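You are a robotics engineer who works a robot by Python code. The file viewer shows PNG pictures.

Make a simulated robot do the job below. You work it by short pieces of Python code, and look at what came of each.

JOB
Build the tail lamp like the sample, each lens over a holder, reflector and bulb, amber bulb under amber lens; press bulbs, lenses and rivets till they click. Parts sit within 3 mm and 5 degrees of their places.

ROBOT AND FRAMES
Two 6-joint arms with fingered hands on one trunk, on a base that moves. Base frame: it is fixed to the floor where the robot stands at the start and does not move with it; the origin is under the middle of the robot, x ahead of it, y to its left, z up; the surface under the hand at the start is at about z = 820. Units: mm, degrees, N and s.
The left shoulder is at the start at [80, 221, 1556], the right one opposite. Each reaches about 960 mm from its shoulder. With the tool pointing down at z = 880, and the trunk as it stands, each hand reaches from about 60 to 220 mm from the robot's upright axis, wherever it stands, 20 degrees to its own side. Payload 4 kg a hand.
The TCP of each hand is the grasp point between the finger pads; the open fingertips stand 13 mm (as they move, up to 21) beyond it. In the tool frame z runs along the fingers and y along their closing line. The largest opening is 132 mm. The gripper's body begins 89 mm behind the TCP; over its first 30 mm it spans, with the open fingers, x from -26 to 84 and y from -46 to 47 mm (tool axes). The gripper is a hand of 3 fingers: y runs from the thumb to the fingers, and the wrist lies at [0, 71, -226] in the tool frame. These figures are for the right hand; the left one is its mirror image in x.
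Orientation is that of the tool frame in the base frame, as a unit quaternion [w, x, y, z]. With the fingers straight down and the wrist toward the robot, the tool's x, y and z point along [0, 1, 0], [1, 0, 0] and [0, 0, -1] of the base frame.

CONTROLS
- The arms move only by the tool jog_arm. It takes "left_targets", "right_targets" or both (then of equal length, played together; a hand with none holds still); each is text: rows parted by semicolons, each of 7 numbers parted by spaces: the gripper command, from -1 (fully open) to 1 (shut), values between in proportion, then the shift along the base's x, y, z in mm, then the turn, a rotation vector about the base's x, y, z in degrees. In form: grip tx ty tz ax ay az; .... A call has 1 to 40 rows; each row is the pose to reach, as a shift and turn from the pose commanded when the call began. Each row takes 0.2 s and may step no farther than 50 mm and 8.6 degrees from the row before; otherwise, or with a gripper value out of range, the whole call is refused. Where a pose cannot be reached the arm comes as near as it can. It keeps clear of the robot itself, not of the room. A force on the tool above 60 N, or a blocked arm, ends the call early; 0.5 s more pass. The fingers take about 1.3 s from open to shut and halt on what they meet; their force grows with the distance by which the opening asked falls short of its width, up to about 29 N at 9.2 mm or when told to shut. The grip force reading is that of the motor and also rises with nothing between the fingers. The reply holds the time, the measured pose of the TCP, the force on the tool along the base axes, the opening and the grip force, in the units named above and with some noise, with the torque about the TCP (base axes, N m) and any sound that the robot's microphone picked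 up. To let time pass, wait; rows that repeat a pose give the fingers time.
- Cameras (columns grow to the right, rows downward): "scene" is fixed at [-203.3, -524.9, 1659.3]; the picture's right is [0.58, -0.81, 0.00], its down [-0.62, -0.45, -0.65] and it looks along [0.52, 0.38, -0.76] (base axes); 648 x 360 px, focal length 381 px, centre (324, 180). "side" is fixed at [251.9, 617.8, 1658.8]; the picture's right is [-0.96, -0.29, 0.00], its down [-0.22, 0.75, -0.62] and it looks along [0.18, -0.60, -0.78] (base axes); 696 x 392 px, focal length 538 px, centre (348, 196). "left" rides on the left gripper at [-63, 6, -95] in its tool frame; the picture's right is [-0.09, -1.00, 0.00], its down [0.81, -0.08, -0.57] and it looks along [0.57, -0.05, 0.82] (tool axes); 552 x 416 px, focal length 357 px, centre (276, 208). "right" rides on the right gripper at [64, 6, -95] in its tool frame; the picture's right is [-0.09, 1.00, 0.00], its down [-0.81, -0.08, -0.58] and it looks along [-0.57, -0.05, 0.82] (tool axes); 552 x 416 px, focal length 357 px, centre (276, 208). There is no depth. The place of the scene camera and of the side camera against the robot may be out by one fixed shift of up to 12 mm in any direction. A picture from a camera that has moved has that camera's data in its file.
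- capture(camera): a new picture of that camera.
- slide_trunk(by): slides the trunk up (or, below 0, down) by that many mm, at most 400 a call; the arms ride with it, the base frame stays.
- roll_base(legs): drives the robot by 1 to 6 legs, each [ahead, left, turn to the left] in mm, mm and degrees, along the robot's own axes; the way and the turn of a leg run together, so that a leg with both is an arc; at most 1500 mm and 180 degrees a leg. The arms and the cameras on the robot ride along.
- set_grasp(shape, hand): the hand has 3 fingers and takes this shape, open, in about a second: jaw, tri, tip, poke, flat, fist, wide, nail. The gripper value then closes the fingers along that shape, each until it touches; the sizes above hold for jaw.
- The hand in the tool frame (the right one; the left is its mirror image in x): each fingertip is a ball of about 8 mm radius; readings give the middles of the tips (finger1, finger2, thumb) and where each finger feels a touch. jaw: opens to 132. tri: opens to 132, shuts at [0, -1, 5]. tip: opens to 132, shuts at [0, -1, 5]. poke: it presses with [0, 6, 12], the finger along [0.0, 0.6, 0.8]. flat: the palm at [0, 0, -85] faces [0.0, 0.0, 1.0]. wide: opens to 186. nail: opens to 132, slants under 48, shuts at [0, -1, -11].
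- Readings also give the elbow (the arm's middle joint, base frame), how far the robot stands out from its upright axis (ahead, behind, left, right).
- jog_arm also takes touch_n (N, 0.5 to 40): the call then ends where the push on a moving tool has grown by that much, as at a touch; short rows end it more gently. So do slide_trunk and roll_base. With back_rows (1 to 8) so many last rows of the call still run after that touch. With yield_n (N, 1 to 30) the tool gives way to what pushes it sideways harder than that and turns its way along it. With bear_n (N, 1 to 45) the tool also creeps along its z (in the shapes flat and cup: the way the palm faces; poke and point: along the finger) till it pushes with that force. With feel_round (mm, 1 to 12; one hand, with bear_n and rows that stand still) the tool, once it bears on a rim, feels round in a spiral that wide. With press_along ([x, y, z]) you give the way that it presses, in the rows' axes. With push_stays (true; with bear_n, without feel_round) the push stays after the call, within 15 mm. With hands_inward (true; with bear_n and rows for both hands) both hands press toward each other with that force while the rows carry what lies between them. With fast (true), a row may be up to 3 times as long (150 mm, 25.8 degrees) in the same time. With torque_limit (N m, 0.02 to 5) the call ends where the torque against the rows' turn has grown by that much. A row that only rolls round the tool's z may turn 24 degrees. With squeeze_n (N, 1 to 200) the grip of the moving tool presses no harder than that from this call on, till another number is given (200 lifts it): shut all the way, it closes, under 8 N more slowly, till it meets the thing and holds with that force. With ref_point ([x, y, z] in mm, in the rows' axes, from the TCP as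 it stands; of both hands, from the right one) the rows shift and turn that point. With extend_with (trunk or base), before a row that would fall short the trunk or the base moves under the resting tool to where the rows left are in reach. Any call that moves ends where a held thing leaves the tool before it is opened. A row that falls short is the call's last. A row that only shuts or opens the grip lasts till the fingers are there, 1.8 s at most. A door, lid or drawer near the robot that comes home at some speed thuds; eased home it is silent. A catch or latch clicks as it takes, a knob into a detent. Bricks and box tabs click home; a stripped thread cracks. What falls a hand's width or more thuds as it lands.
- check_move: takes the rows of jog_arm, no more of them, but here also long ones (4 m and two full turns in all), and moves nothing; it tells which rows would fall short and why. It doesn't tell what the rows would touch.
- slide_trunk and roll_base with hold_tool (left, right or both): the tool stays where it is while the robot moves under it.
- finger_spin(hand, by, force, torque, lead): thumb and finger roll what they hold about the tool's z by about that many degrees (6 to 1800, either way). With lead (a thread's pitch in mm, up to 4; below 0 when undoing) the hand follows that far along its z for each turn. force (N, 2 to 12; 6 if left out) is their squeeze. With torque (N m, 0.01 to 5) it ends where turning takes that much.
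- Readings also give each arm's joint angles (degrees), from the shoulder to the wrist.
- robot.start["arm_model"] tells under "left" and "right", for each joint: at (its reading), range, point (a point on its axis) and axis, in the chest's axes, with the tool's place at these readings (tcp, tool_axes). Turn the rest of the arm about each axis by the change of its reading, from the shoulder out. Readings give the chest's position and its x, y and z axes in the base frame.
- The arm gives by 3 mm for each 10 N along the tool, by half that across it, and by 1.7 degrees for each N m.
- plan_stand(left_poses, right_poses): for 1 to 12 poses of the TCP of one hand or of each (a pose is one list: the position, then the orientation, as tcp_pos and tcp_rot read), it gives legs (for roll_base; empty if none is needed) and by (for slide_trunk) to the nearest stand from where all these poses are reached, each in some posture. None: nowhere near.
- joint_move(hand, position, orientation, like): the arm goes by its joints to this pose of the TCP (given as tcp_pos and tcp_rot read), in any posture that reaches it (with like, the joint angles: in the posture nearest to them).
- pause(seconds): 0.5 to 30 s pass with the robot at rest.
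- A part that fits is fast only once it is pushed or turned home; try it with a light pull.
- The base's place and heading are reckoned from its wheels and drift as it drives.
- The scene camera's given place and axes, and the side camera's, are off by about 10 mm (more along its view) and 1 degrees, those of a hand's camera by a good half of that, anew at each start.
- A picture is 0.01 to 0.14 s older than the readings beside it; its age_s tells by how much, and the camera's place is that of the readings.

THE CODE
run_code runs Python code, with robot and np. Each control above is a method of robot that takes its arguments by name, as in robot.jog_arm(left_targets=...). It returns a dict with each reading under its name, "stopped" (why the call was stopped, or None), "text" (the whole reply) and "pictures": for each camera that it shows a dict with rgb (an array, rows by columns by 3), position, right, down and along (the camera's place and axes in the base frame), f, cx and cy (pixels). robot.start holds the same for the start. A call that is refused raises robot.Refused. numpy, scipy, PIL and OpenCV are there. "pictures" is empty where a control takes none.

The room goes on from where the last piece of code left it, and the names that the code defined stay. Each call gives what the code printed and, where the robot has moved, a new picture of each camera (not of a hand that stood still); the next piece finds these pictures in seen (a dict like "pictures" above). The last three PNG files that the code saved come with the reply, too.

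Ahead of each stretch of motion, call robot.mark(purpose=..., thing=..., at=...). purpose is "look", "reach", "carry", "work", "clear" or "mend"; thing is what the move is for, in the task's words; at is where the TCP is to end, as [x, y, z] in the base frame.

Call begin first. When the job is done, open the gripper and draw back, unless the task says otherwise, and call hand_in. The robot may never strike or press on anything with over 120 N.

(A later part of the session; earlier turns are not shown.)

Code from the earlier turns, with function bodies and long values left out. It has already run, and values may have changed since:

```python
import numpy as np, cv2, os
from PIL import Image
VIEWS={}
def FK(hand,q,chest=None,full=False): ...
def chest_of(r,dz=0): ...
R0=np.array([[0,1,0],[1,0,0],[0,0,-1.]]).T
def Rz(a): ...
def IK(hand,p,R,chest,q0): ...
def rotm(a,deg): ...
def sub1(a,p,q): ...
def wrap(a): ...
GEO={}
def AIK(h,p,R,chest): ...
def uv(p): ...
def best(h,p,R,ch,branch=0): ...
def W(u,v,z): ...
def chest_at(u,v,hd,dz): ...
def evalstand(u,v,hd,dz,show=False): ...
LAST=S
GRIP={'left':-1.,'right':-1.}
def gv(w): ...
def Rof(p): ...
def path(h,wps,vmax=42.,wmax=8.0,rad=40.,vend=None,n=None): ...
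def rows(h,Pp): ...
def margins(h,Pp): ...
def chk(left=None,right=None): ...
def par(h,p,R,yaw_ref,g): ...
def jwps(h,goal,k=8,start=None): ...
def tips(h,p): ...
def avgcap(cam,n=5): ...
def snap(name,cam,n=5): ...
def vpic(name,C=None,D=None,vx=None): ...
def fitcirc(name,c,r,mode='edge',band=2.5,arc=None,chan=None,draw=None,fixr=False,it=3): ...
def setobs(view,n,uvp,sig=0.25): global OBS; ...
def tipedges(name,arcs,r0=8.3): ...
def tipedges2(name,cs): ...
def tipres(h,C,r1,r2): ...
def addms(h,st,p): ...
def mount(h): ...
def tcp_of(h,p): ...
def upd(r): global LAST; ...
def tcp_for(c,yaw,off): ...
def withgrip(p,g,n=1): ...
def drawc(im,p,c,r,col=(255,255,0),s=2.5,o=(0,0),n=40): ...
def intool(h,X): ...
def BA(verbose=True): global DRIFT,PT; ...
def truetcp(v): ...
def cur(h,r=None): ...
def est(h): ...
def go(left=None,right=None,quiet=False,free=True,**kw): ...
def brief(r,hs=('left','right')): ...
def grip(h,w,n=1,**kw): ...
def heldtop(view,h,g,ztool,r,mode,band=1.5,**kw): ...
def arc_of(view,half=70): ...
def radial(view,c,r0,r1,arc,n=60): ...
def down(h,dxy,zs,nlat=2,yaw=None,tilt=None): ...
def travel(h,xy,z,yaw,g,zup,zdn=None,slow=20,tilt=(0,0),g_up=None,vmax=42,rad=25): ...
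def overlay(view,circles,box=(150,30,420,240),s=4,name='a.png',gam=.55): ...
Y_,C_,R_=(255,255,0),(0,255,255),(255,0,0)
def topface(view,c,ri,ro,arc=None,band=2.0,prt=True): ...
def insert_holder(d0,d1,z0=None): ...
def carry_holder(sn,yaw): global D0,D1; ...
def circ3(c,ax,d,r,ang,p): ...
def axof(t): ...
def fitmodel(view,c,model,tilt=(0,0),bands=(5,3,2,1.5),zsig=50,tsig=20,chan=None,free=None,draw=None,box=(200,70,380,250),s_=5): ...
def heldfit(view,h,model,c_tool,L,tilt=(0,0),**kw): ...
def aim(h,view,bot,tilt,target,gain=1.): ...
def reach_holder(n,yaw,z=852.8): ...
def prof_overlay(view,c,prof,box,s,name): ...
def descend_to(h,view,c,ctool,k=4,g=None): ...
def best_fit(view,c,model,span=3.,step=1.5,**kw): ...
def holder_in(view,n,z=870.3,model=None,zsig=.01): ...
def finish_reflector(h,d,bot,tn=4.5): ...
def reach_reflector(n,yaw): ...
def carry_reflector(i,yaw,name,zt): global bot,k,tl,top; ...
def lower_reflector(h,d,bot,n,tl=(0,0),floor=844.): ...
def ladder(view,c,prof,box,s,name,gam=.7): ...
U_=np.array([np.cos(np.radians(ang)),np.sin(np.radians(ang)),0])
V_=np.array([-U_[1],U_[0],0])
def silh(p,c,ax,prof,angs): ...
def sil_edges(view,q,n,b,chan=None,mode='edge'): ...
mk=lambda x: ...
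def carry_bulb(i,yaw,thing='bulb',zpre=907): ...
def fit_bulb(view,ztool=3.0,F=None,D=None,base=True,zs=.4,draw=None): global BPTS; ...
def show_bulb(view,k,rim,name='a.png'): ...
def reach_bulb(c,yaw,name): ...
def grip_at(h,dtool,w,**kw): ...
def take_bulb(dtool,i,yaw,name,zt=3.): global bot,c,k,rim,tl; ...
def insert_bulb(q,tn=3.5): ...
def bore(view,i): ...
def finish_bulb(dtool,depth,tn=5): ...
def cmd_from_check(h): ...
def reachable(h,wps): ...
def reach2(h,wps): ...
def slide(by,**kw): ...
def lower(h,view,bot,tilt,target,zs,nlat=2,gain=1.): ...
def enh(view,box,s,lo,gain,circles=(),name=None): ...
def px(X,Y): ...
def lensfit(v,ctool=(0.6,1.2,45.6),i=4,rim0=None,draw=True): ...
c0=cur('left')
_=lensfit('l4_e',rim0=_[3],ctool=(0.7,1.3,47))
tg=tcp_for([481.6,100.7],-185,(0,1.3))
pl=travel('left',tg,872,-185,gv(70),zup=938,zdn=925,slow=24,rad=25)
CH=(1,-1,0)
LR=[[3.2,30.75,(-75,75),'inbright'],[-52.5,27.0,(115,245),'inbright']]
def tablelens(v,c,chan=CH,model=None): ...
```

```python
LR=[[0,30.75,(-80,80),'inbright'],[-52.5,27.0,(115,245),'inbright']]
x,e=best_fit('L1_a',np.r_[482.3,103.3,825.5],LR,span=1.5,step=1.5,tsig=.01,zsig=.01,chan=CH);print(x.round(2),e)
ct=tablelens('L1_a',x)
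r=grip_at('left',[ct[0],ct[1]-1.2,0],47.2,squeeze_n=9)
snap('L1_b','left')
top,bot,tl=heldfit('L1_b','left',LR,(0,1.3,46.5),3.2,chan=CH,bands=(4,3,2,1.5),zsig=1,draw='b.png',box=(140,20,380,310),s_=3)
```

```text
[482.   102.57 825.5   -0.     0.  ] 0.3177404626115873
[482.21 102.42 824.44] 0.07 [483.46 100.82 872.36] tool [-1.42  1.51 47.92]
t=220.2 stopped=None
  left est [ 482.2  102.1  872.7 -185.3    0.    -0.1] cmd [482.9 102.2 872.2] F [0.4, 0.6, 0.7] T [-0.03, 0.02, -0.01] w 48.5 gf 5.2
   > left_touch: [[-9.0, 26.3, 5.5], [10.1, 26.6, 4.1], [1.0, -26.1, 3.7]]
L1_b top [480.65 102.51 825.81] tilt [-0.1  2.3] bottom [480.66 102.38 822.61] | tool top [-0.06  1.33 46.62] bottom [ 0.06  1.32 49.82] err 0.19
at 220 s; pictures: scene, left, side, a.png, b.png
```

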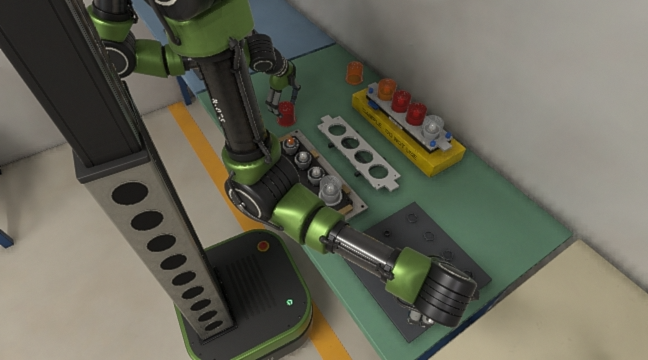

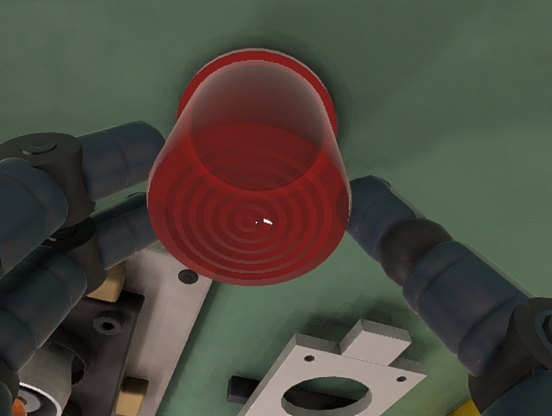

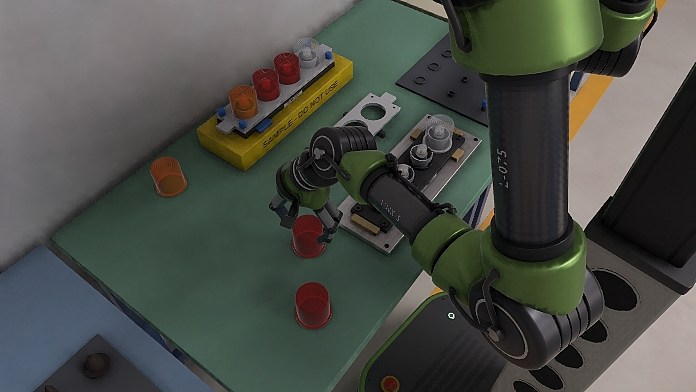

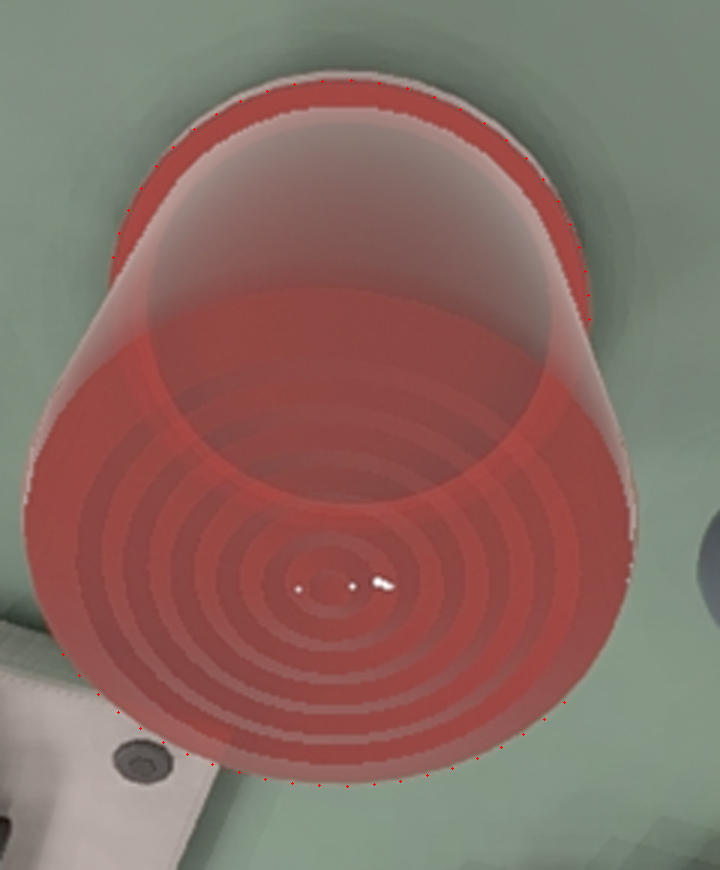

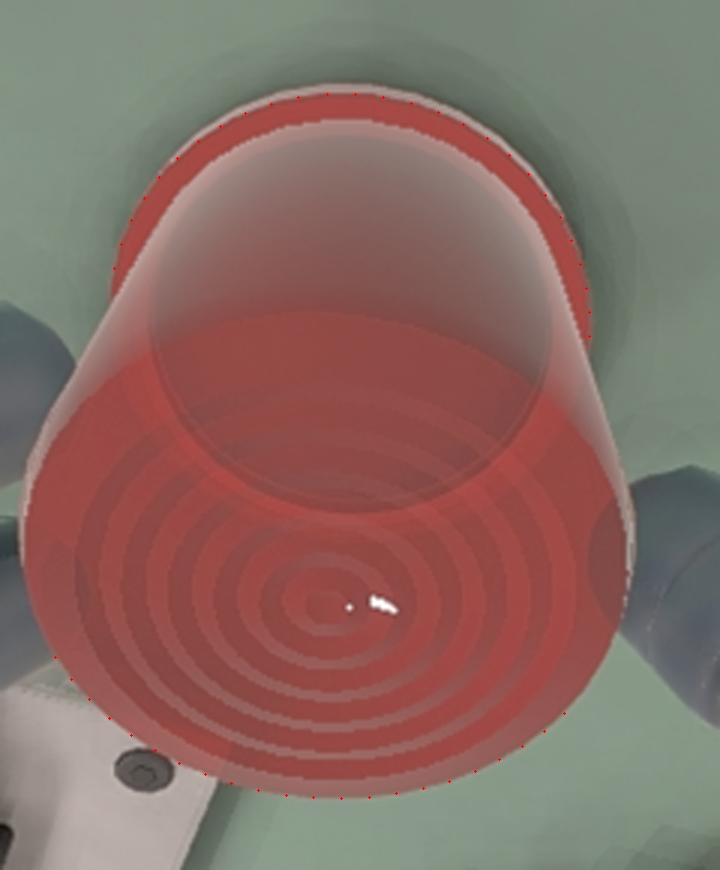

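```python
def carry_lens(i,ct,mid=None,zup=945,lift=(0,0)):
    g_=GRIP['left'];c0=cur('left')
    tg=tcp_for(PT['S%d'%i][:2]+[0.4,1.2],-201.6,ct)
    w=[[c0[0]+lift[0],c0[1]+lift[1],zup,c0[3],0,0,g_]]+([np.r_[mid,0,0,g_]] if mid is not None else [])+[[*tg,970,-201.6,0,0,g_],[*tg,952,-201.6,0,0,g_]]
    pl=path('left',w,rad=[25]+([120] if mid is not None else [])+[14])
    return np.vstack([pl]+[[np.r_[tg,z_,-201.6,0,0,g_]] for z_ in (942,934,930)]),tg
pl,tg=carry_lens(3,(0.6,1.3),zup=958)
print(pl[:,:4].round(0));t_=reachable('left',pl);print(t_)
if t_=='ok':
    robot.mark(purpose='carry',thing='red lens',at=[tg[0],tg[1],895])
    r=go(left=pl)
    snap('l3_a','left',8)
    top,bot,tl=heldfit('l3_a','left',LR,(0,1.3,46.5),3.2,chan=CH,bands=(4,3,2,1.5),zsig=1,draw='b.png',box=(140,20,380,310),s_=3)
    im=VIEWS['l3_a']['pic']['rgb'][20:230,160:360,1].astype(float);Image.fromarray(cv2.resize(np.clip((im-10)*3,0,255).astype(np.uint8),None,fx=5,fy=5,interpolation=cv2.INTER_CUBIC)).save('a.png')
```

```text
[[ 483.  102.  884. -185.]
 [ 483.  102.  914. -185.]
 [ 480.   97.  951. -185.]
 [ 459.   67.  960. -187.]
 [ 437.   36.  961. -190.]
 [ 415.    4.  963. -192.]
 [ 394.  -28.  965. -194.]
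 [ 372.  -59.  966. -196.]
 [ 350.  -91.  968. -199.]
 [ 329. -122.  969. -201.]
 [ 320. -135.  959. -202.]
 [ 320. -135.  952. -202.]
 [ 320. -135.  942. -202.]
 [ 320. -135.  934. -202.]
 [ 320. -135.  930. -202.]]
ok
t=223.6 stopped=None
  left est [ 319.8 -135.5  930.4 -201.6    0.     0.1] cmd [ 319.8 -135.   930.1] F [0.8, -0.2, -0.7] T [0.01, -0.01, 0.01] w 48.8 gf 5.0
   > left_touch: [[-9.0, 25.5, 4.5], [10.1, 27.3, 5.5], [1.1, -26.0, 3.4]]
l3_a top [ 318.54 -134.47  883.27] tilt [0.7 1.6] bottom [ 318.5  -134.56  880.07] | tool top [-0.58  1.22 46.68] bottom [-0.49  1.22 49.88] err 0.11
at 224 s; pictures: scene, left, side, b.png, a.png
```

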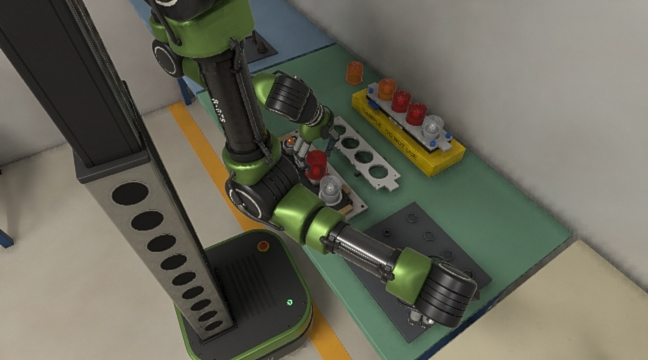

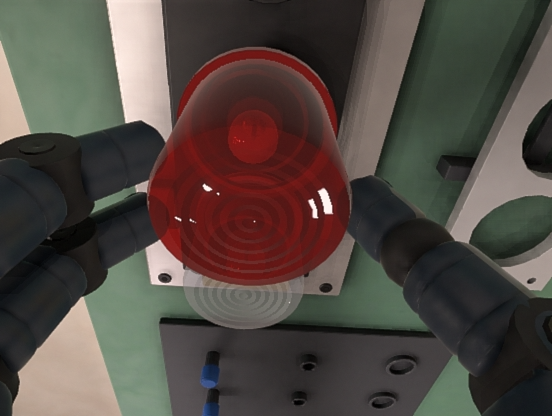

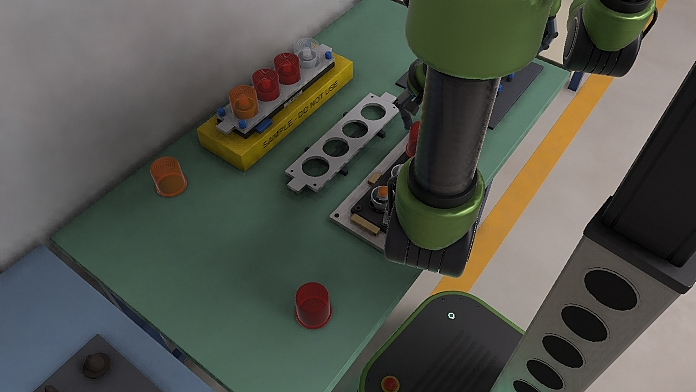

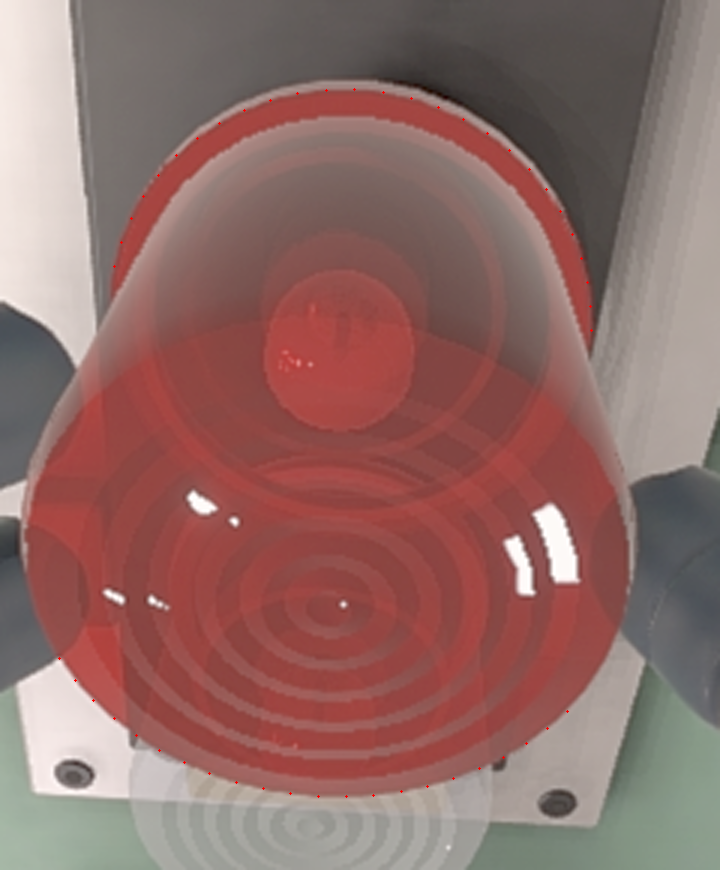

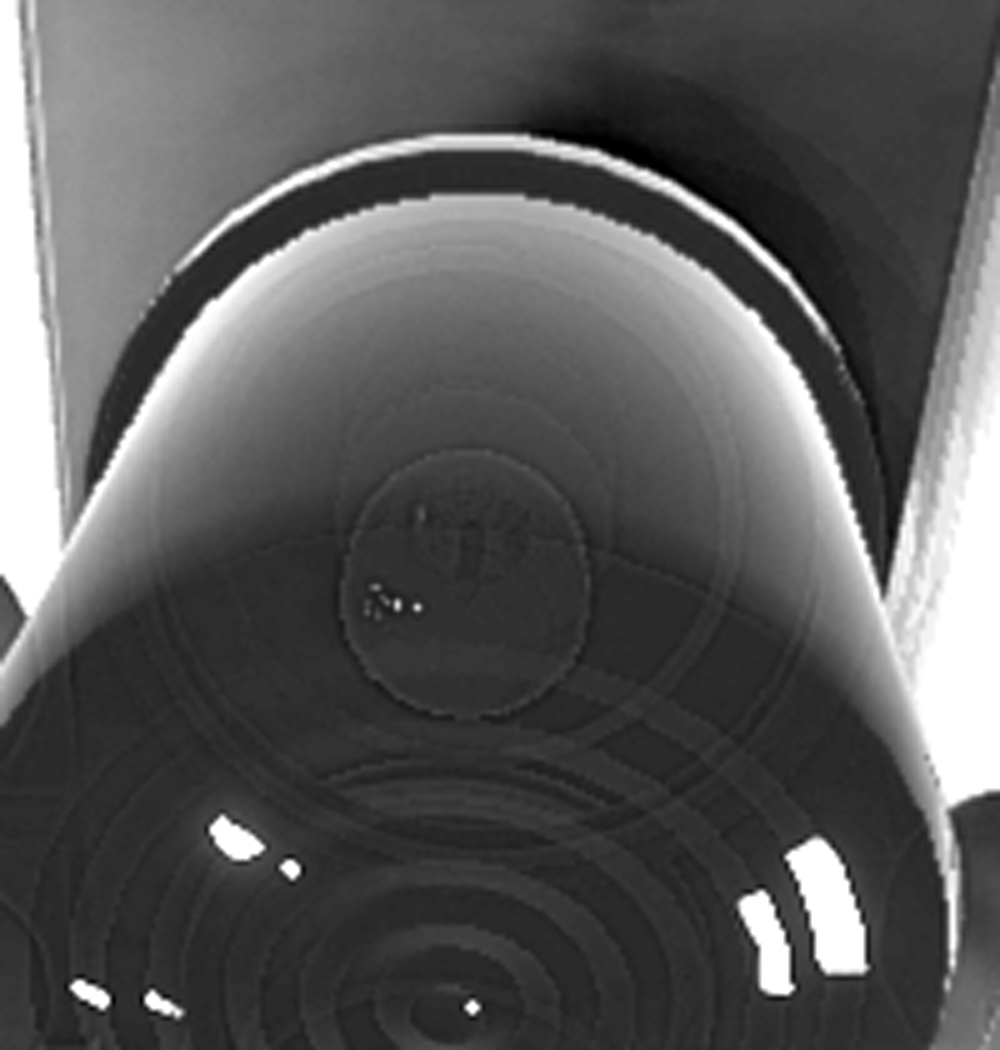

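```python
def redfit(v,i,ctool=(-0.3,1.3,46.7),rim0=None,chan=CH,arcs=(0,360),model=None,zr=873.3):
    top,bot,tl=heldfit(v,'left',LR if model is None else model,ctool,3.2,chan=chan,bands=(3,2,1.5),zsig=.7,draw='b.png',box=(140,20,380,310),s_=3)
    M=[[0,21.55,arcs,'ridge']]
    rim,e=best_fit(v,np.r_[PT['S%d'%i][:2]+[0.4,1.2] if rim0 is None else rim0[:2],zr],M,span=1.5,step=1.5,tsig=.01,zsig=1,chan=chan)
    rim,e=fitmodel(v,rim[:3],M,bands=(2,1.5),tsig=.01,chan=chan)
    HM=[[0,11.6,(-85,85),'inbright']]
    hol,e2=best_fit(v,rim[:3]-[0,0,2.2],HM,span=.8,step=.8,tsig=.01,zsig=.01,chan=chan)
    im=VIEWS[v]['pic']['rgb'][40:240,160:360].astype(float)@np.array(chan,float);lo,hi=np.percentile(im,[20,99])
    I=cv2.cvtColor(cv2.resize(np.clip((im-lo)/(hi-lo)*255,0,255).astype(np.uint8),None,fx=5,fy=5,interpolation=cv2.INTER_CUBIC),cv2.COLOR_GRAY2RGB)
    drawc(I,vpic(v),rim[:3],21.55,R_,s=5,o=(160,40),n=60);drawc(I,vpic(v),hol[:3],11.6,Y_,s=5,o=(160,40),n=36);Image.fromarray(I).save('a.png')
    print('   rim',rim[:3].round(2),round(e,2),'holder',hol[:3].round(2),round(e2,2),'| lens-rim u,v %.2f %.2f  lens-holder %.2f %.2f  dz %.2f'%((bot-rim[:3])@U_,(bot-rim[:3])@V_,(bot-hol[:3])@U_,(bot-hol[:3])@V_,bot[2]-rim[2]))
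    return top,bot,tl,rim[:3],hol[:3]
top,bot,tl,rim,hol=redfit('l3_a',3)
```

```text
l3_a top [ 318.54 -134.47  883.17] tilt [0.6 1.3] bottom [ 318.51 -134.54  879.97] | tool top [-0.58  1.22 46.78] bottom [-0.5   1.22 49.98] err 0.12
   rim [ 316.6  -135.34  870.91] 0.19 holder [ 316.48 -135.51  868.71] 0.26 | lens-rim u,v 1.48 1.45  lens-holder 1.53 1.65  dz 9.06
at 224 s; pictures: b.png, a.png
```

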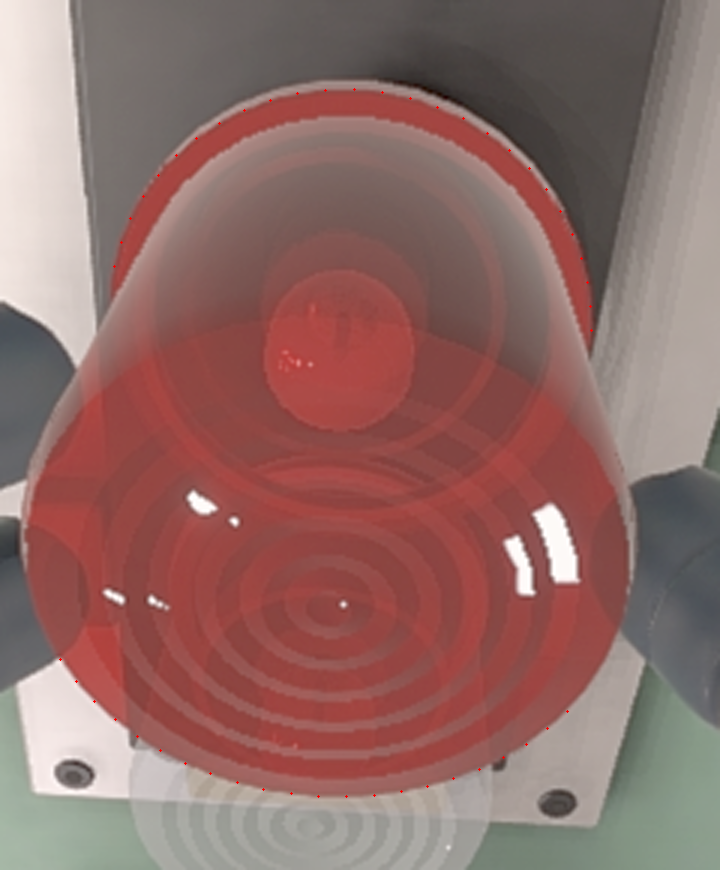

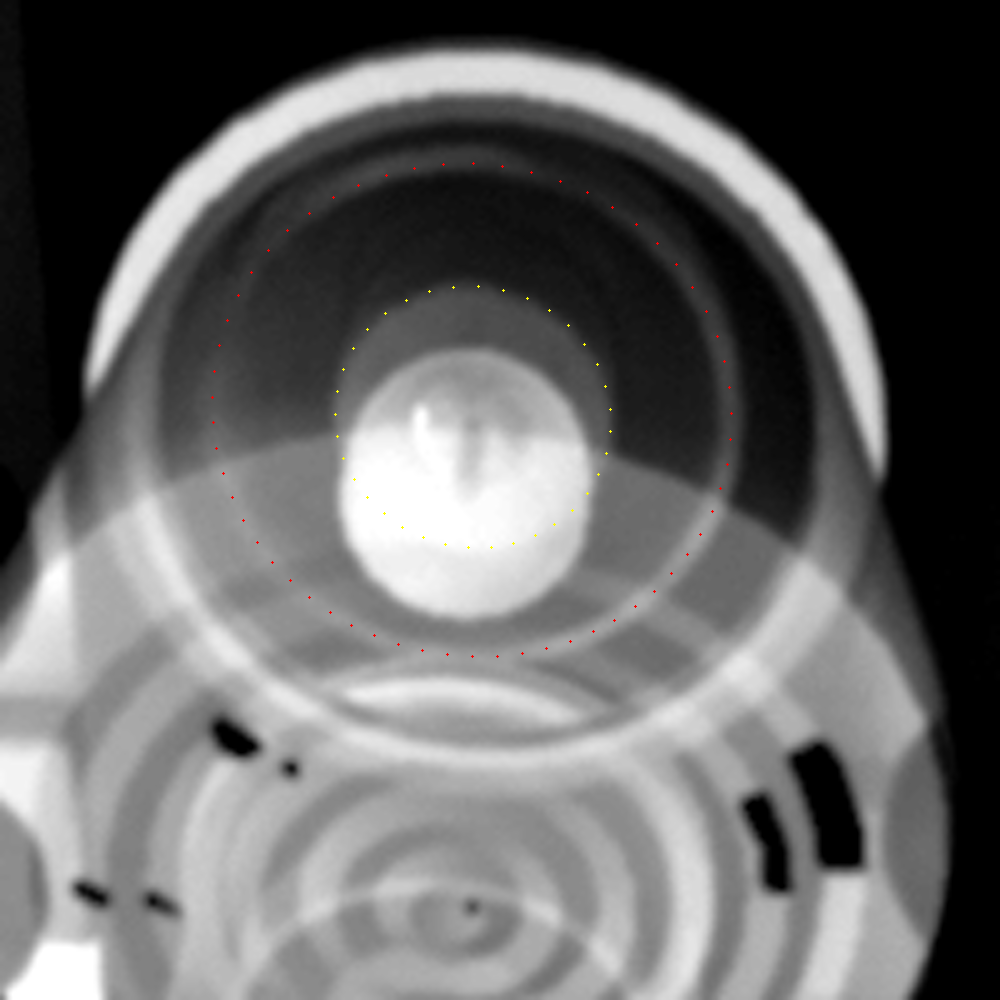

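```python
c0=cur('left');d=(-1.5*U_-0.5*V_)[:2]
pl=down('left',d,c0[2]+np.array([-3,-7.5,-12.5,-17.5,-22,-25]),nlat=2)
r=go(left=pl,touch_n=4,free=False)
snap('l3_b','left',8)
top,bot,tl,rim,hol=redfit('l3_b',3,rim0=rim+0.9*V_)
```

```text
t=225.2 stopped=None
  left est [ 319.3 -134.7  906.  -201.6    0.3    0. ] cmd [ 318.3 -134.9  905.1] F [-0.7, -0.1, -0.6] T [0.0, 0.02, 0.03] w 48.8 gf 4.9
   > left_touch: [[-8.5, 25.9, 5.2], [9.8, 27.6, 4.9], [1.4, -26.1, 3.8]]
l3_b top [ 318.17 -133.6   859.73] tilt [0.6 2. ] bottom [ 318.13 -133.71  856.54] | tool top [ 0.06  1.14 46.74] bottom [ 0.19  1.12 49.94] err 0.19
   rim [ 317.57 -134.45  871.72] 0.14 holder [ 317.53 -134.56  869.52] 0.52 | lens-rim u,v 0.26 0.89  lens-holder 0.25 1.01  dz -15.18
at 225 s; pictures: scene, left, side, b.png, a.png
```

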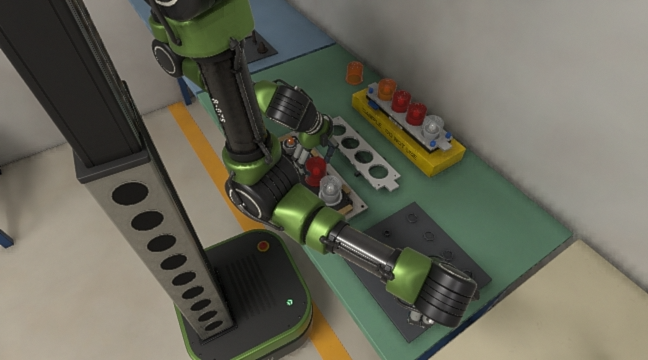

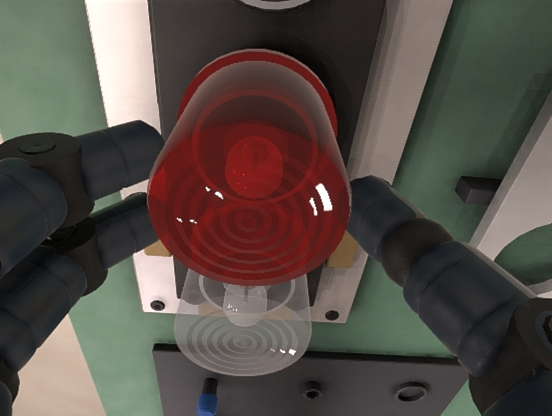

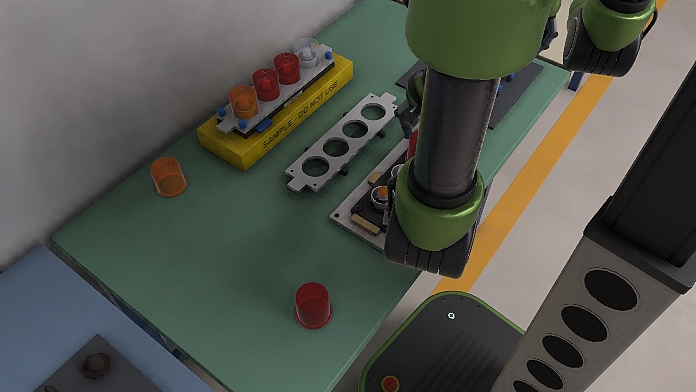

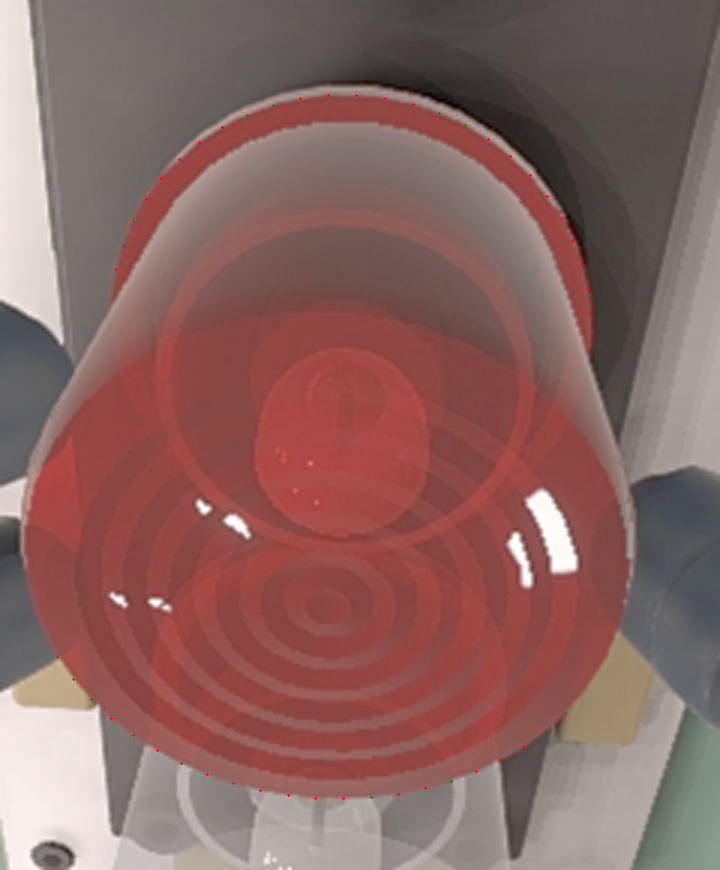

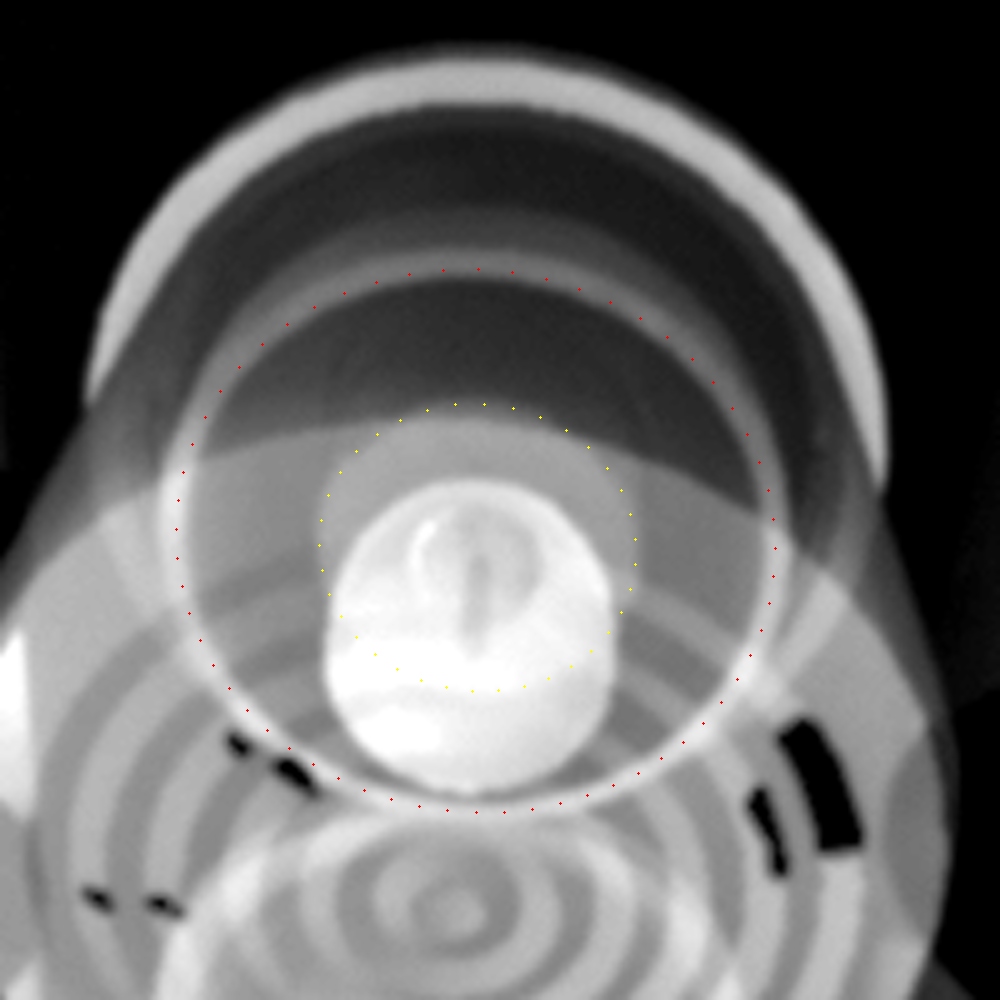

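```python
RM3=[[0,20.55,(0,360),'indark'],[0,22.45,(-130,130),'inbright']]
def rimoff(v,bot,rim,chan=CH):
    x,e=fitmodel(v,np.r_[rim[:2],rim[2]]+(873.3-rim[2])*np.r_[0.5*V_[:2],1],RM3,bands=(2,1.5,1.5),tsig=.01,chan=chan)
    print('   rim2',x[:3].round(2),round(e,2),'lens-rim u,v %.2f %.2f dz %.2f'%((bot-x[:3])@U_,(bot-x[:3])@V_,bot[2]-x[2]));return x[:3]
rim=rimoff('l3_b',bot,rim)
d=(rim-bot)[:2];d=d*min(1,.7/np.linalg.norm(d));print(d)
robot.mark(purpose='work',thing='red lens',at=[318,-135,895])
c0=cur('left');pl=down('left',d,c0[2]+np.array([-1.5,-3,-4.5,-6,-7.5,-9,-10.5,-12,-13]),nlat=1)
r=go(left=pl,touch_n=4.5,free=False)
snap('l3_c','left',8)
top,bot,tl,rim,hol=redfit('l3_c',3,rim0=rim);rim=rimoff('l3_c',bot,rim)
```

```text
rim2 [ 317.85 -133.48  873.35] 0.2 lens-rim u,v 0.35 -0.11 dz -16.81
[-0.28  0.23]
t=227.5 stopped=stopped in row 9 (left hand): the force on the tool changed by as much as was asked; the commanded pose now lies on the row's line, as far along as the tool got
  left est [ 318.  -134.6  896.6 -201.6    0.1    0. ] cmd [ 318.  -134.6  896.6] F [1.7, 0.3, 0.5] T [-0.03, 0.01, 0.0] w 49.1 gf 5.1
   > left_touch: [[-9.6, 26.8, 5.2], [10.4, 27.5, 5.3], [0.3, -27.3, 4.5]]
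   > heard: snap
   > stopped in row 9 (left hand): the force on the tool changed by as much as was asked; the commanded pose now lies on the row's line, as far along as the tool got
l3_c top [ 317.39 -134.03  849.42] tilt [0.4 1.3] bottom [ 317.36 -134.1   846.22] | tool top [ 0.14  0.69 46.78] bottom [ 0.23  0.68 49.98] err 0.21
   rim [ 316.56 -134.3   871.08] 0.15 holder [ 316.71 -134.36  868.88] 0.35 | lens-rim u,v 0.67 0.48  lens-holder 0.52 0.47  dz -24.86
   rim2 [ 317.1  -133.27  872.76] 0.19 lens-rim u,v 0.55 -0.67 dz -26.53
at 228 s; pictures: scene, left, side, b.png, a.png
```

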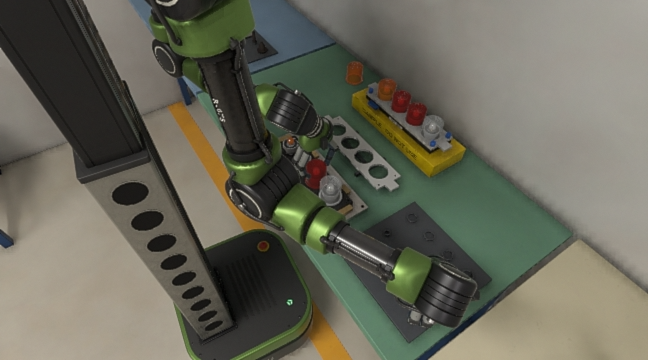

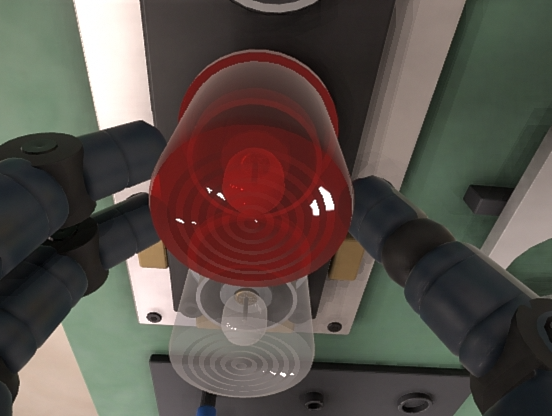

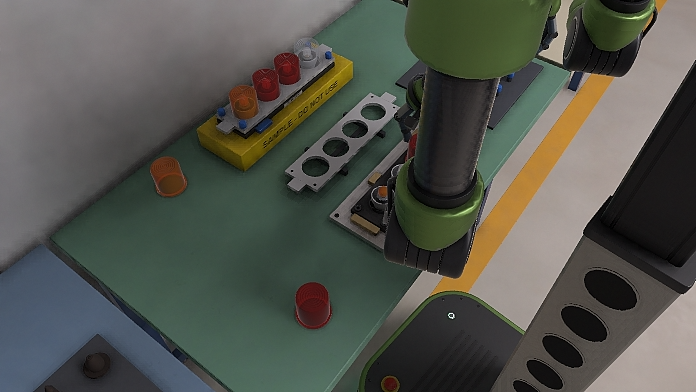

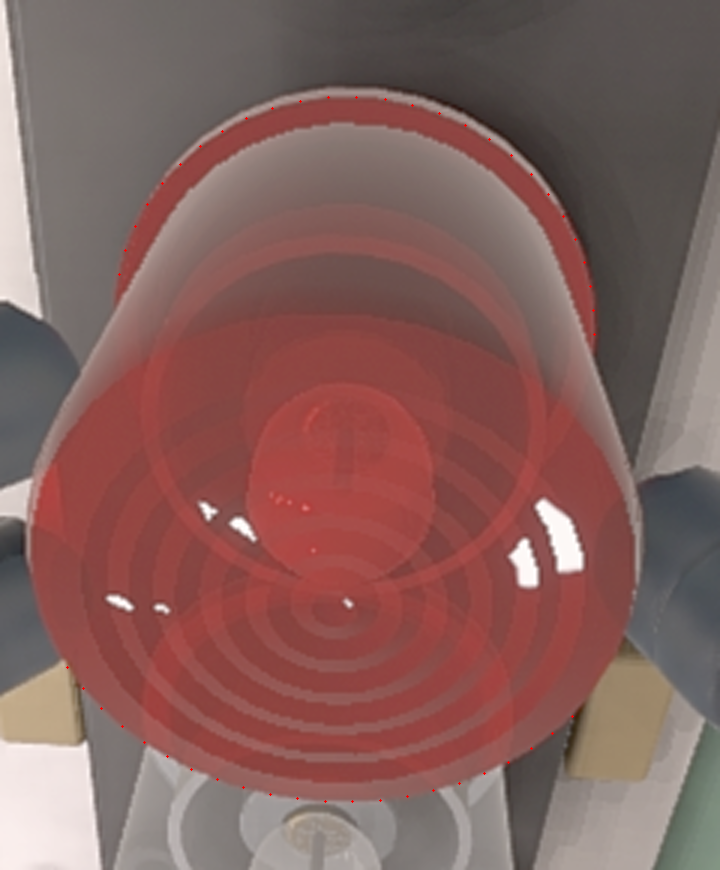

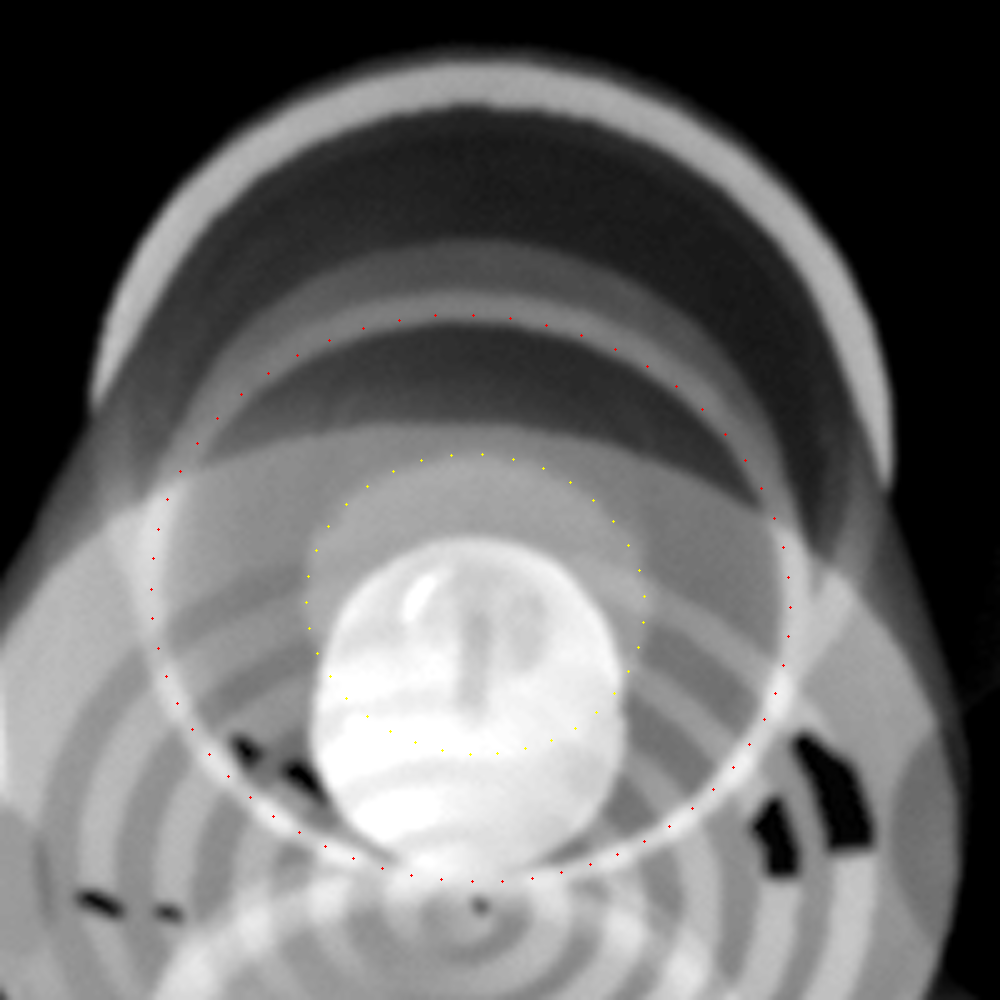

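```python
tg=tcp_for([431.7,231.0+1.2],-195,(0,1.3))
GRIP0=GRIP['left']
pl=travel('left',tg,872,-195,gv(70),zup=938,zdn=925,slow=24,rad=25,g_up=gv(70))
print(pl[:,:4].round(0));print(margins('left',pl));t_=reachable('left',pl);print(t_)
```

```text
[[ 318. -135.  909. -202.]
 [ 321. -125.  936. -201.]
 [ 333.  -87.  936. -201.]
 [ 345.  -48.  935. -200.]
 [ 357.   -9.  934. -199.]
 [ 370.   30.  932. -199.]
 [ 382.   69.  931. -198.]
 [ 394.  108.  929. -197.]
 [ 406.  147.  928. -197.]
 [ 418.  186.  927. -196.]
 [ 430.  223.  923. -195.]
 [ 433.  232.  904. -195.]
 [ 433.  232.  896. -195.]
 [ 433.  232.  885. -195.]
 [ 433.  232.  877. -195.]
 [ 433.  232.  872. -195.]]
32/5 29/5 30/5 28/3 24/3 21/3 19/3 17/3 16/3 -8/6 17/3 21/3 22/3 23/1 24/1 24/1
row 10, 11, 12, 13, 14, 15, 16 (row 10: joint 6 at its end (1 is at the shoulder); short by 10.
at 228 s; pictures: scene, side
```

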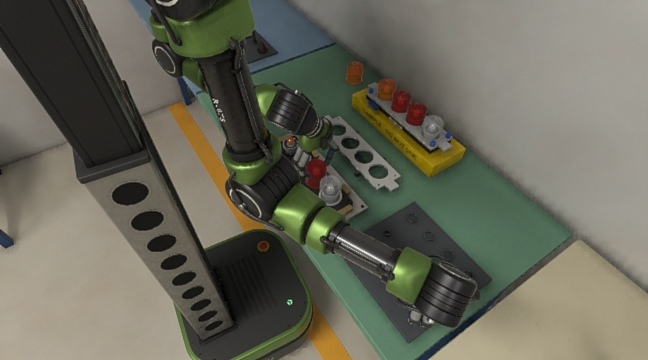

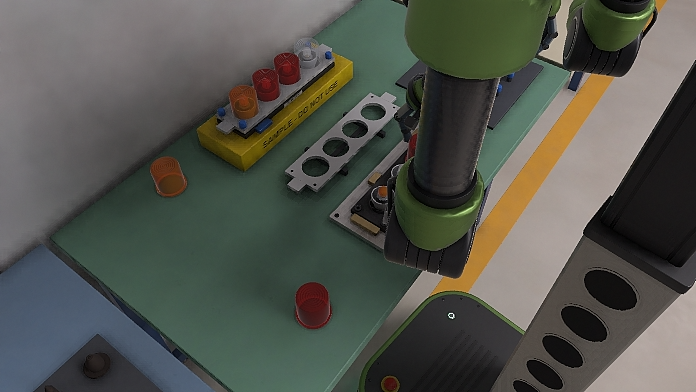

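```python
print(GEO['left']['rng'].round(0).tolist(),LAST['left_joint angles'])
ch=chest_of(LAST)
for y_ in (-90,-105,-120,-135,-150,-165):
    print(y_,[ (best('left',np.r_[tg,z_],Rz(y_)@R0,ch)[0].round(0).tolist(),round(best('left',np.r_[tg,z_],Rz(y_)@R0,ch)[1])) for z_ in (872,950)])
for yaw in (-135,-125):
    tg=tcp_for([431.7,231.0+1.2],yaw,(0,1.3))
    pl=travel('left',tg,872,yaw,gv(70),zup=938,zdn=920,slow=24,rad=25,g_up=gv(70))
    print(yaw,margins('left',pl));print(reachable('left',pl))
```

```text
[[-107.0, 107.0], [-66.0, 124.0], [0.0, 0.0], [2.0, 147.0], [-164.0, 164.0], [-115.0, 115.0], [-172.0, 172.0]] [-64.6, -7.0, 0.0, 101.8, -37.8, -81.5, -108.0]
-90 [([6.0, -30.0, 0.0, 115.0, -37.0, -100.0, -70.0], 15), ([6.0, -31.0, 0.0, 129.0, -39.0, -110.0, -78.0], 5)]
-105 [([4.0, -33.0, 0.0, 116.0, -39.0, -91.0, -79.0], 24), ([4.0, -34.0, 0.0, 130.0, -40.0, -100.0, -87.0], 15)]
-120 [([4.0, -36.0, 0.0, 118.0, -40.0, -80.0, -90.0], 29), ([4.0, -37.0, 0.0, 132.0, -40.0, -89.0, -97.0], 15)]
-135 [([6.0, -38.0, 0.0, 119.0, -40.0, -68.0, -102.0], 28), ([6.0, -41.0, 0.0, 133.0, -37.0, -77.0, -110.0], 14)]
-150 [([11.0, -41.0, 0.0, 120.0, -35.0, -55.0, -118.0], 25), ([11.0, -43.0, 0.0, 134.0, -31.0, -65.0, -126.0], 13)]
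-165 [([19.0, -42.0, 0.0, 120.0, -23.0, -43.0, -144.0], 24), ([19.0, -45.0, 0.0, 134.0, -19.0, -53.0, -149.0], 13)]
-135 32/5 28/5 25/5 23/5 21/5 21/5 22/5 21/3 20/3 19/3 19/3 22/3 24/3 26/3 27/3 28/1
ok
-125 32/5 27/5 24/5 21/5 19/5 18/5 18/5 19/5 20/3 20/3 20/3 23/3 24/3 26/3 28/3 29/3
ok
at 228 s; pictures: scene, side
```

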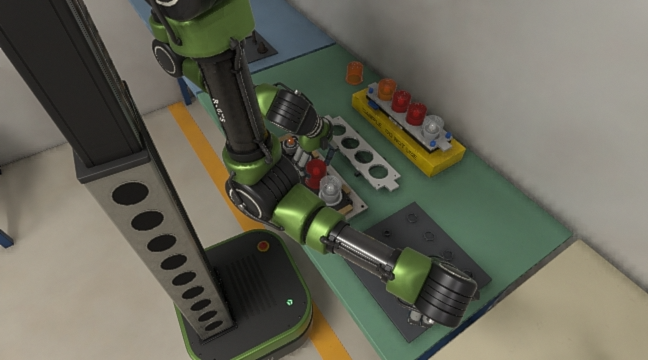

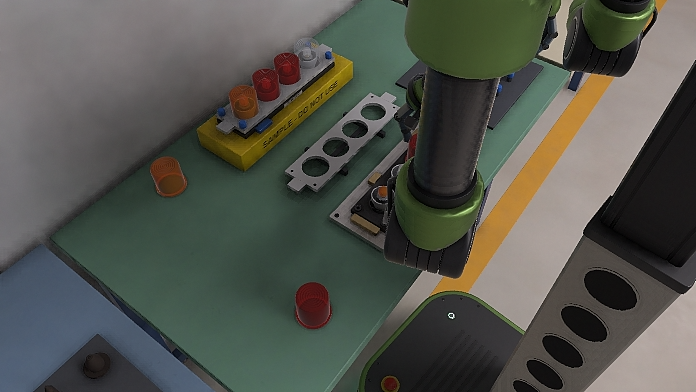

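```python
yaw=-140;tg=tcp_for([431.7,231.0+0.8],yaw,(0,1.3))
pl=travel('left',tg,872,yaw,gv(70),zup=938,zdn=926,slow=26,rad=22,g_up=gv(70))
t_=reachable('left',pl);print(t_)
if t_=='ok':
    robot.mark(purpose='clear',thing='red lens',at=[318,-135,930])
    r=grip('left',70,quiet=True)
    robot.mark(purpose='reach',thing='red lens',at=[tg[0],tg[1],872])
    r=go(left=pl)
    snap('L2_a','left')
    ct=tablelens('L2_a',[431.7,231.5])
```

```text
ok
t=232.8 stopped=None
  left est [ 432.9  232.8  871.2 -140.1   -0.1   -0.2] cmd [432.7 232.7 871.8] F [0.0, 0.3, 0.1] T [0.03, 0.01, -0.03] w 69.3 gf 0.0
[431.84 232.18 824.46] 0.06 [433.03 233.2  870.43] tool [-0.17  1.66 45.96]
at 233 s; pictures: scene, left, side, a.png
```

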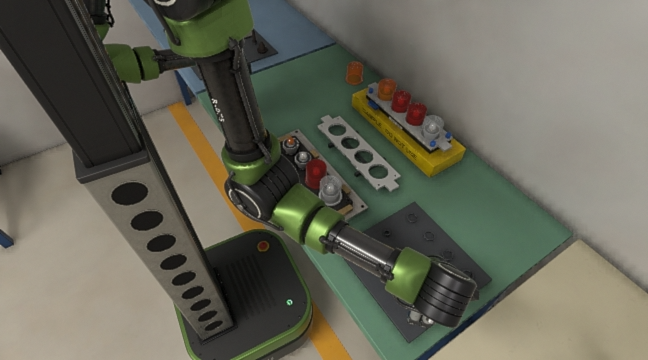

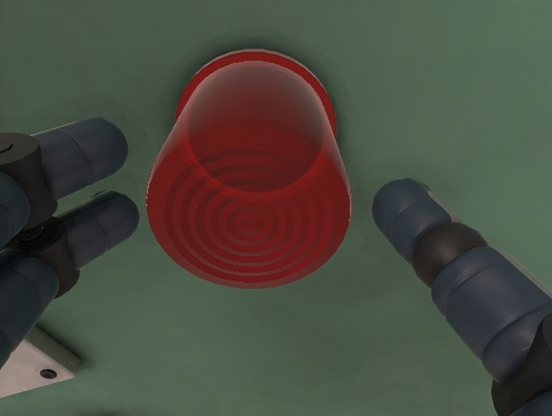

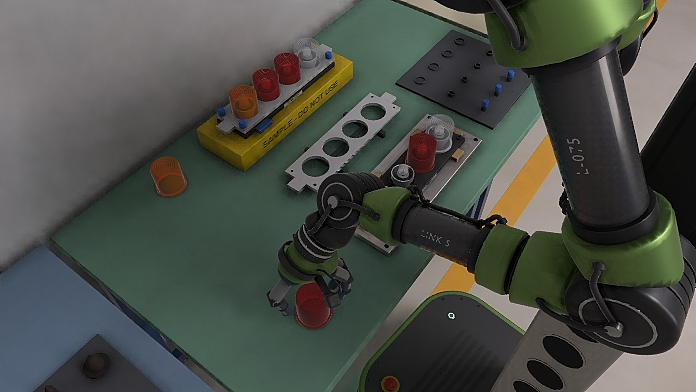

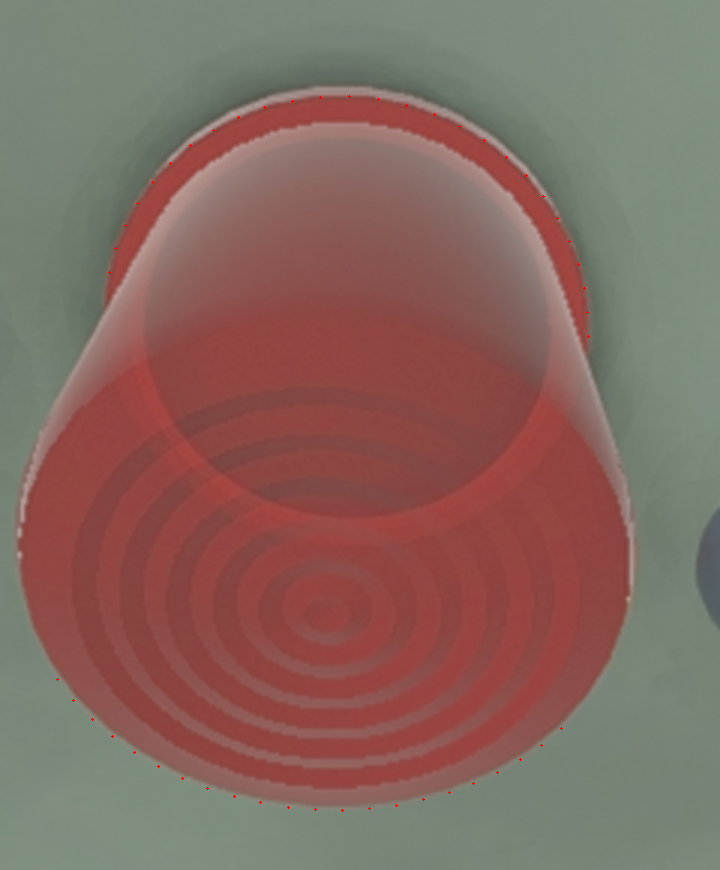

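```python
r=grip('left',47.0,squeeze_n=9)
ok=len(LAST.get('left_touch',[]))>=3 and LAST['left_gripper_force']>3.5
pl,tg=carry_lens(2,(0.0,1.3),zup=950)
tg=tg-0.6*U_[:2]
print(pl[:,:4].round(0));print(margins('left',pl));t_=reachable('left',pl);print(t_,ok)
if t_=='ok' and ok:
    robot.mark(purpose='carry',thing='red lens',at=[tg[0],tg[1],895])
    r=go(left=pl)
    snap('l2_a','left',8)
    top,bot,tl,rim,hol=redfit('l2_a',2,ctool=(0,1.3,46));rim=rimoff('l2_a',bot,rim)
```

```text
t=235.0 stopped=None
  left est [ 432.9  232.3  871.1 -140.1   -0.1   -0.2] cmd [432.7 232.7 871.8] F [0.2, 1.1, -0.2] T [0.01, 0.02, -0.01] w 48.8 gf 5.9
   > left_mean force: [-0.12, 0.18, 0.08]
   > left_touch: [[-9.2, 26.6, 5.6], [8.7, 26.2, 4.6], [-0.3, -26.2, 3.8]]
   > right_mean force: [-0.05, -0.02, -0.07]
[[ 433.  233.  885. -140.]
 [ 433.  233.  917. -140.]
 [ 428.  216.  950. -143.]
 [ 417.  177.  954. -151.]
 [ 406.  139.  956. -159.]
 [ 394.  100.  959. -167.]
 [ 383.   61.  961. -175.]
 [ 372.   22.  964. -183.]
 [ 361.  -17.  966. -191.]
 [ 350.  -55.  969. -198.]
 [ 345.  -72.  960. -202.]
 [ 345.  -72.  952. -202.]
 [ 345.  -72.  942. -202.]
 [ 345.  -72.  934. -202.]
 [ 345.  -72.  930. -202.]]
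25/3 20/3 14/3 13/3 14/3 15/3 17/3 19/3 21/3 24/3 27/3 28/3 30/3 31/3 32/3
ok True
t=238.5 stopped=None
  left est [ 343.9  -72.6  929.3 -201.4   -0.1   -0.1] cmd [344.6 -72.1 929.8] F [-1.3, 0.2, -0.2] T [-0.01, -0.03, 0.01] w 48.8 gf 6.0
   > left_touch: [[-8.0, 27.1, 5.1], [9.0, 26.7, 5.2], [-1.4, -25.5, 3.8]]
l2_a top [343.03 -71.6  882.74] tilt [-0.3  0. ] bottom [343.05 -71.61 879.54] | tool top [-0.35  1.52 46.15] bottom [-0.36  1.51 49.35] err 0.19
   rim [342.4  -71.71 870.92] 0.19 holder [342.15 -71.84 868.72] 0.3 | lens-rim u,v 0.56 0.33  lens-holder 0.74 0.54  dz 8.62
   rim2 [342.6  -71.1  871.85] 0.2 lens-rim u,v 0.60 -0.30 dz 7.69
at 238 s; pictures: scene, left, side, b.png, a.png
```

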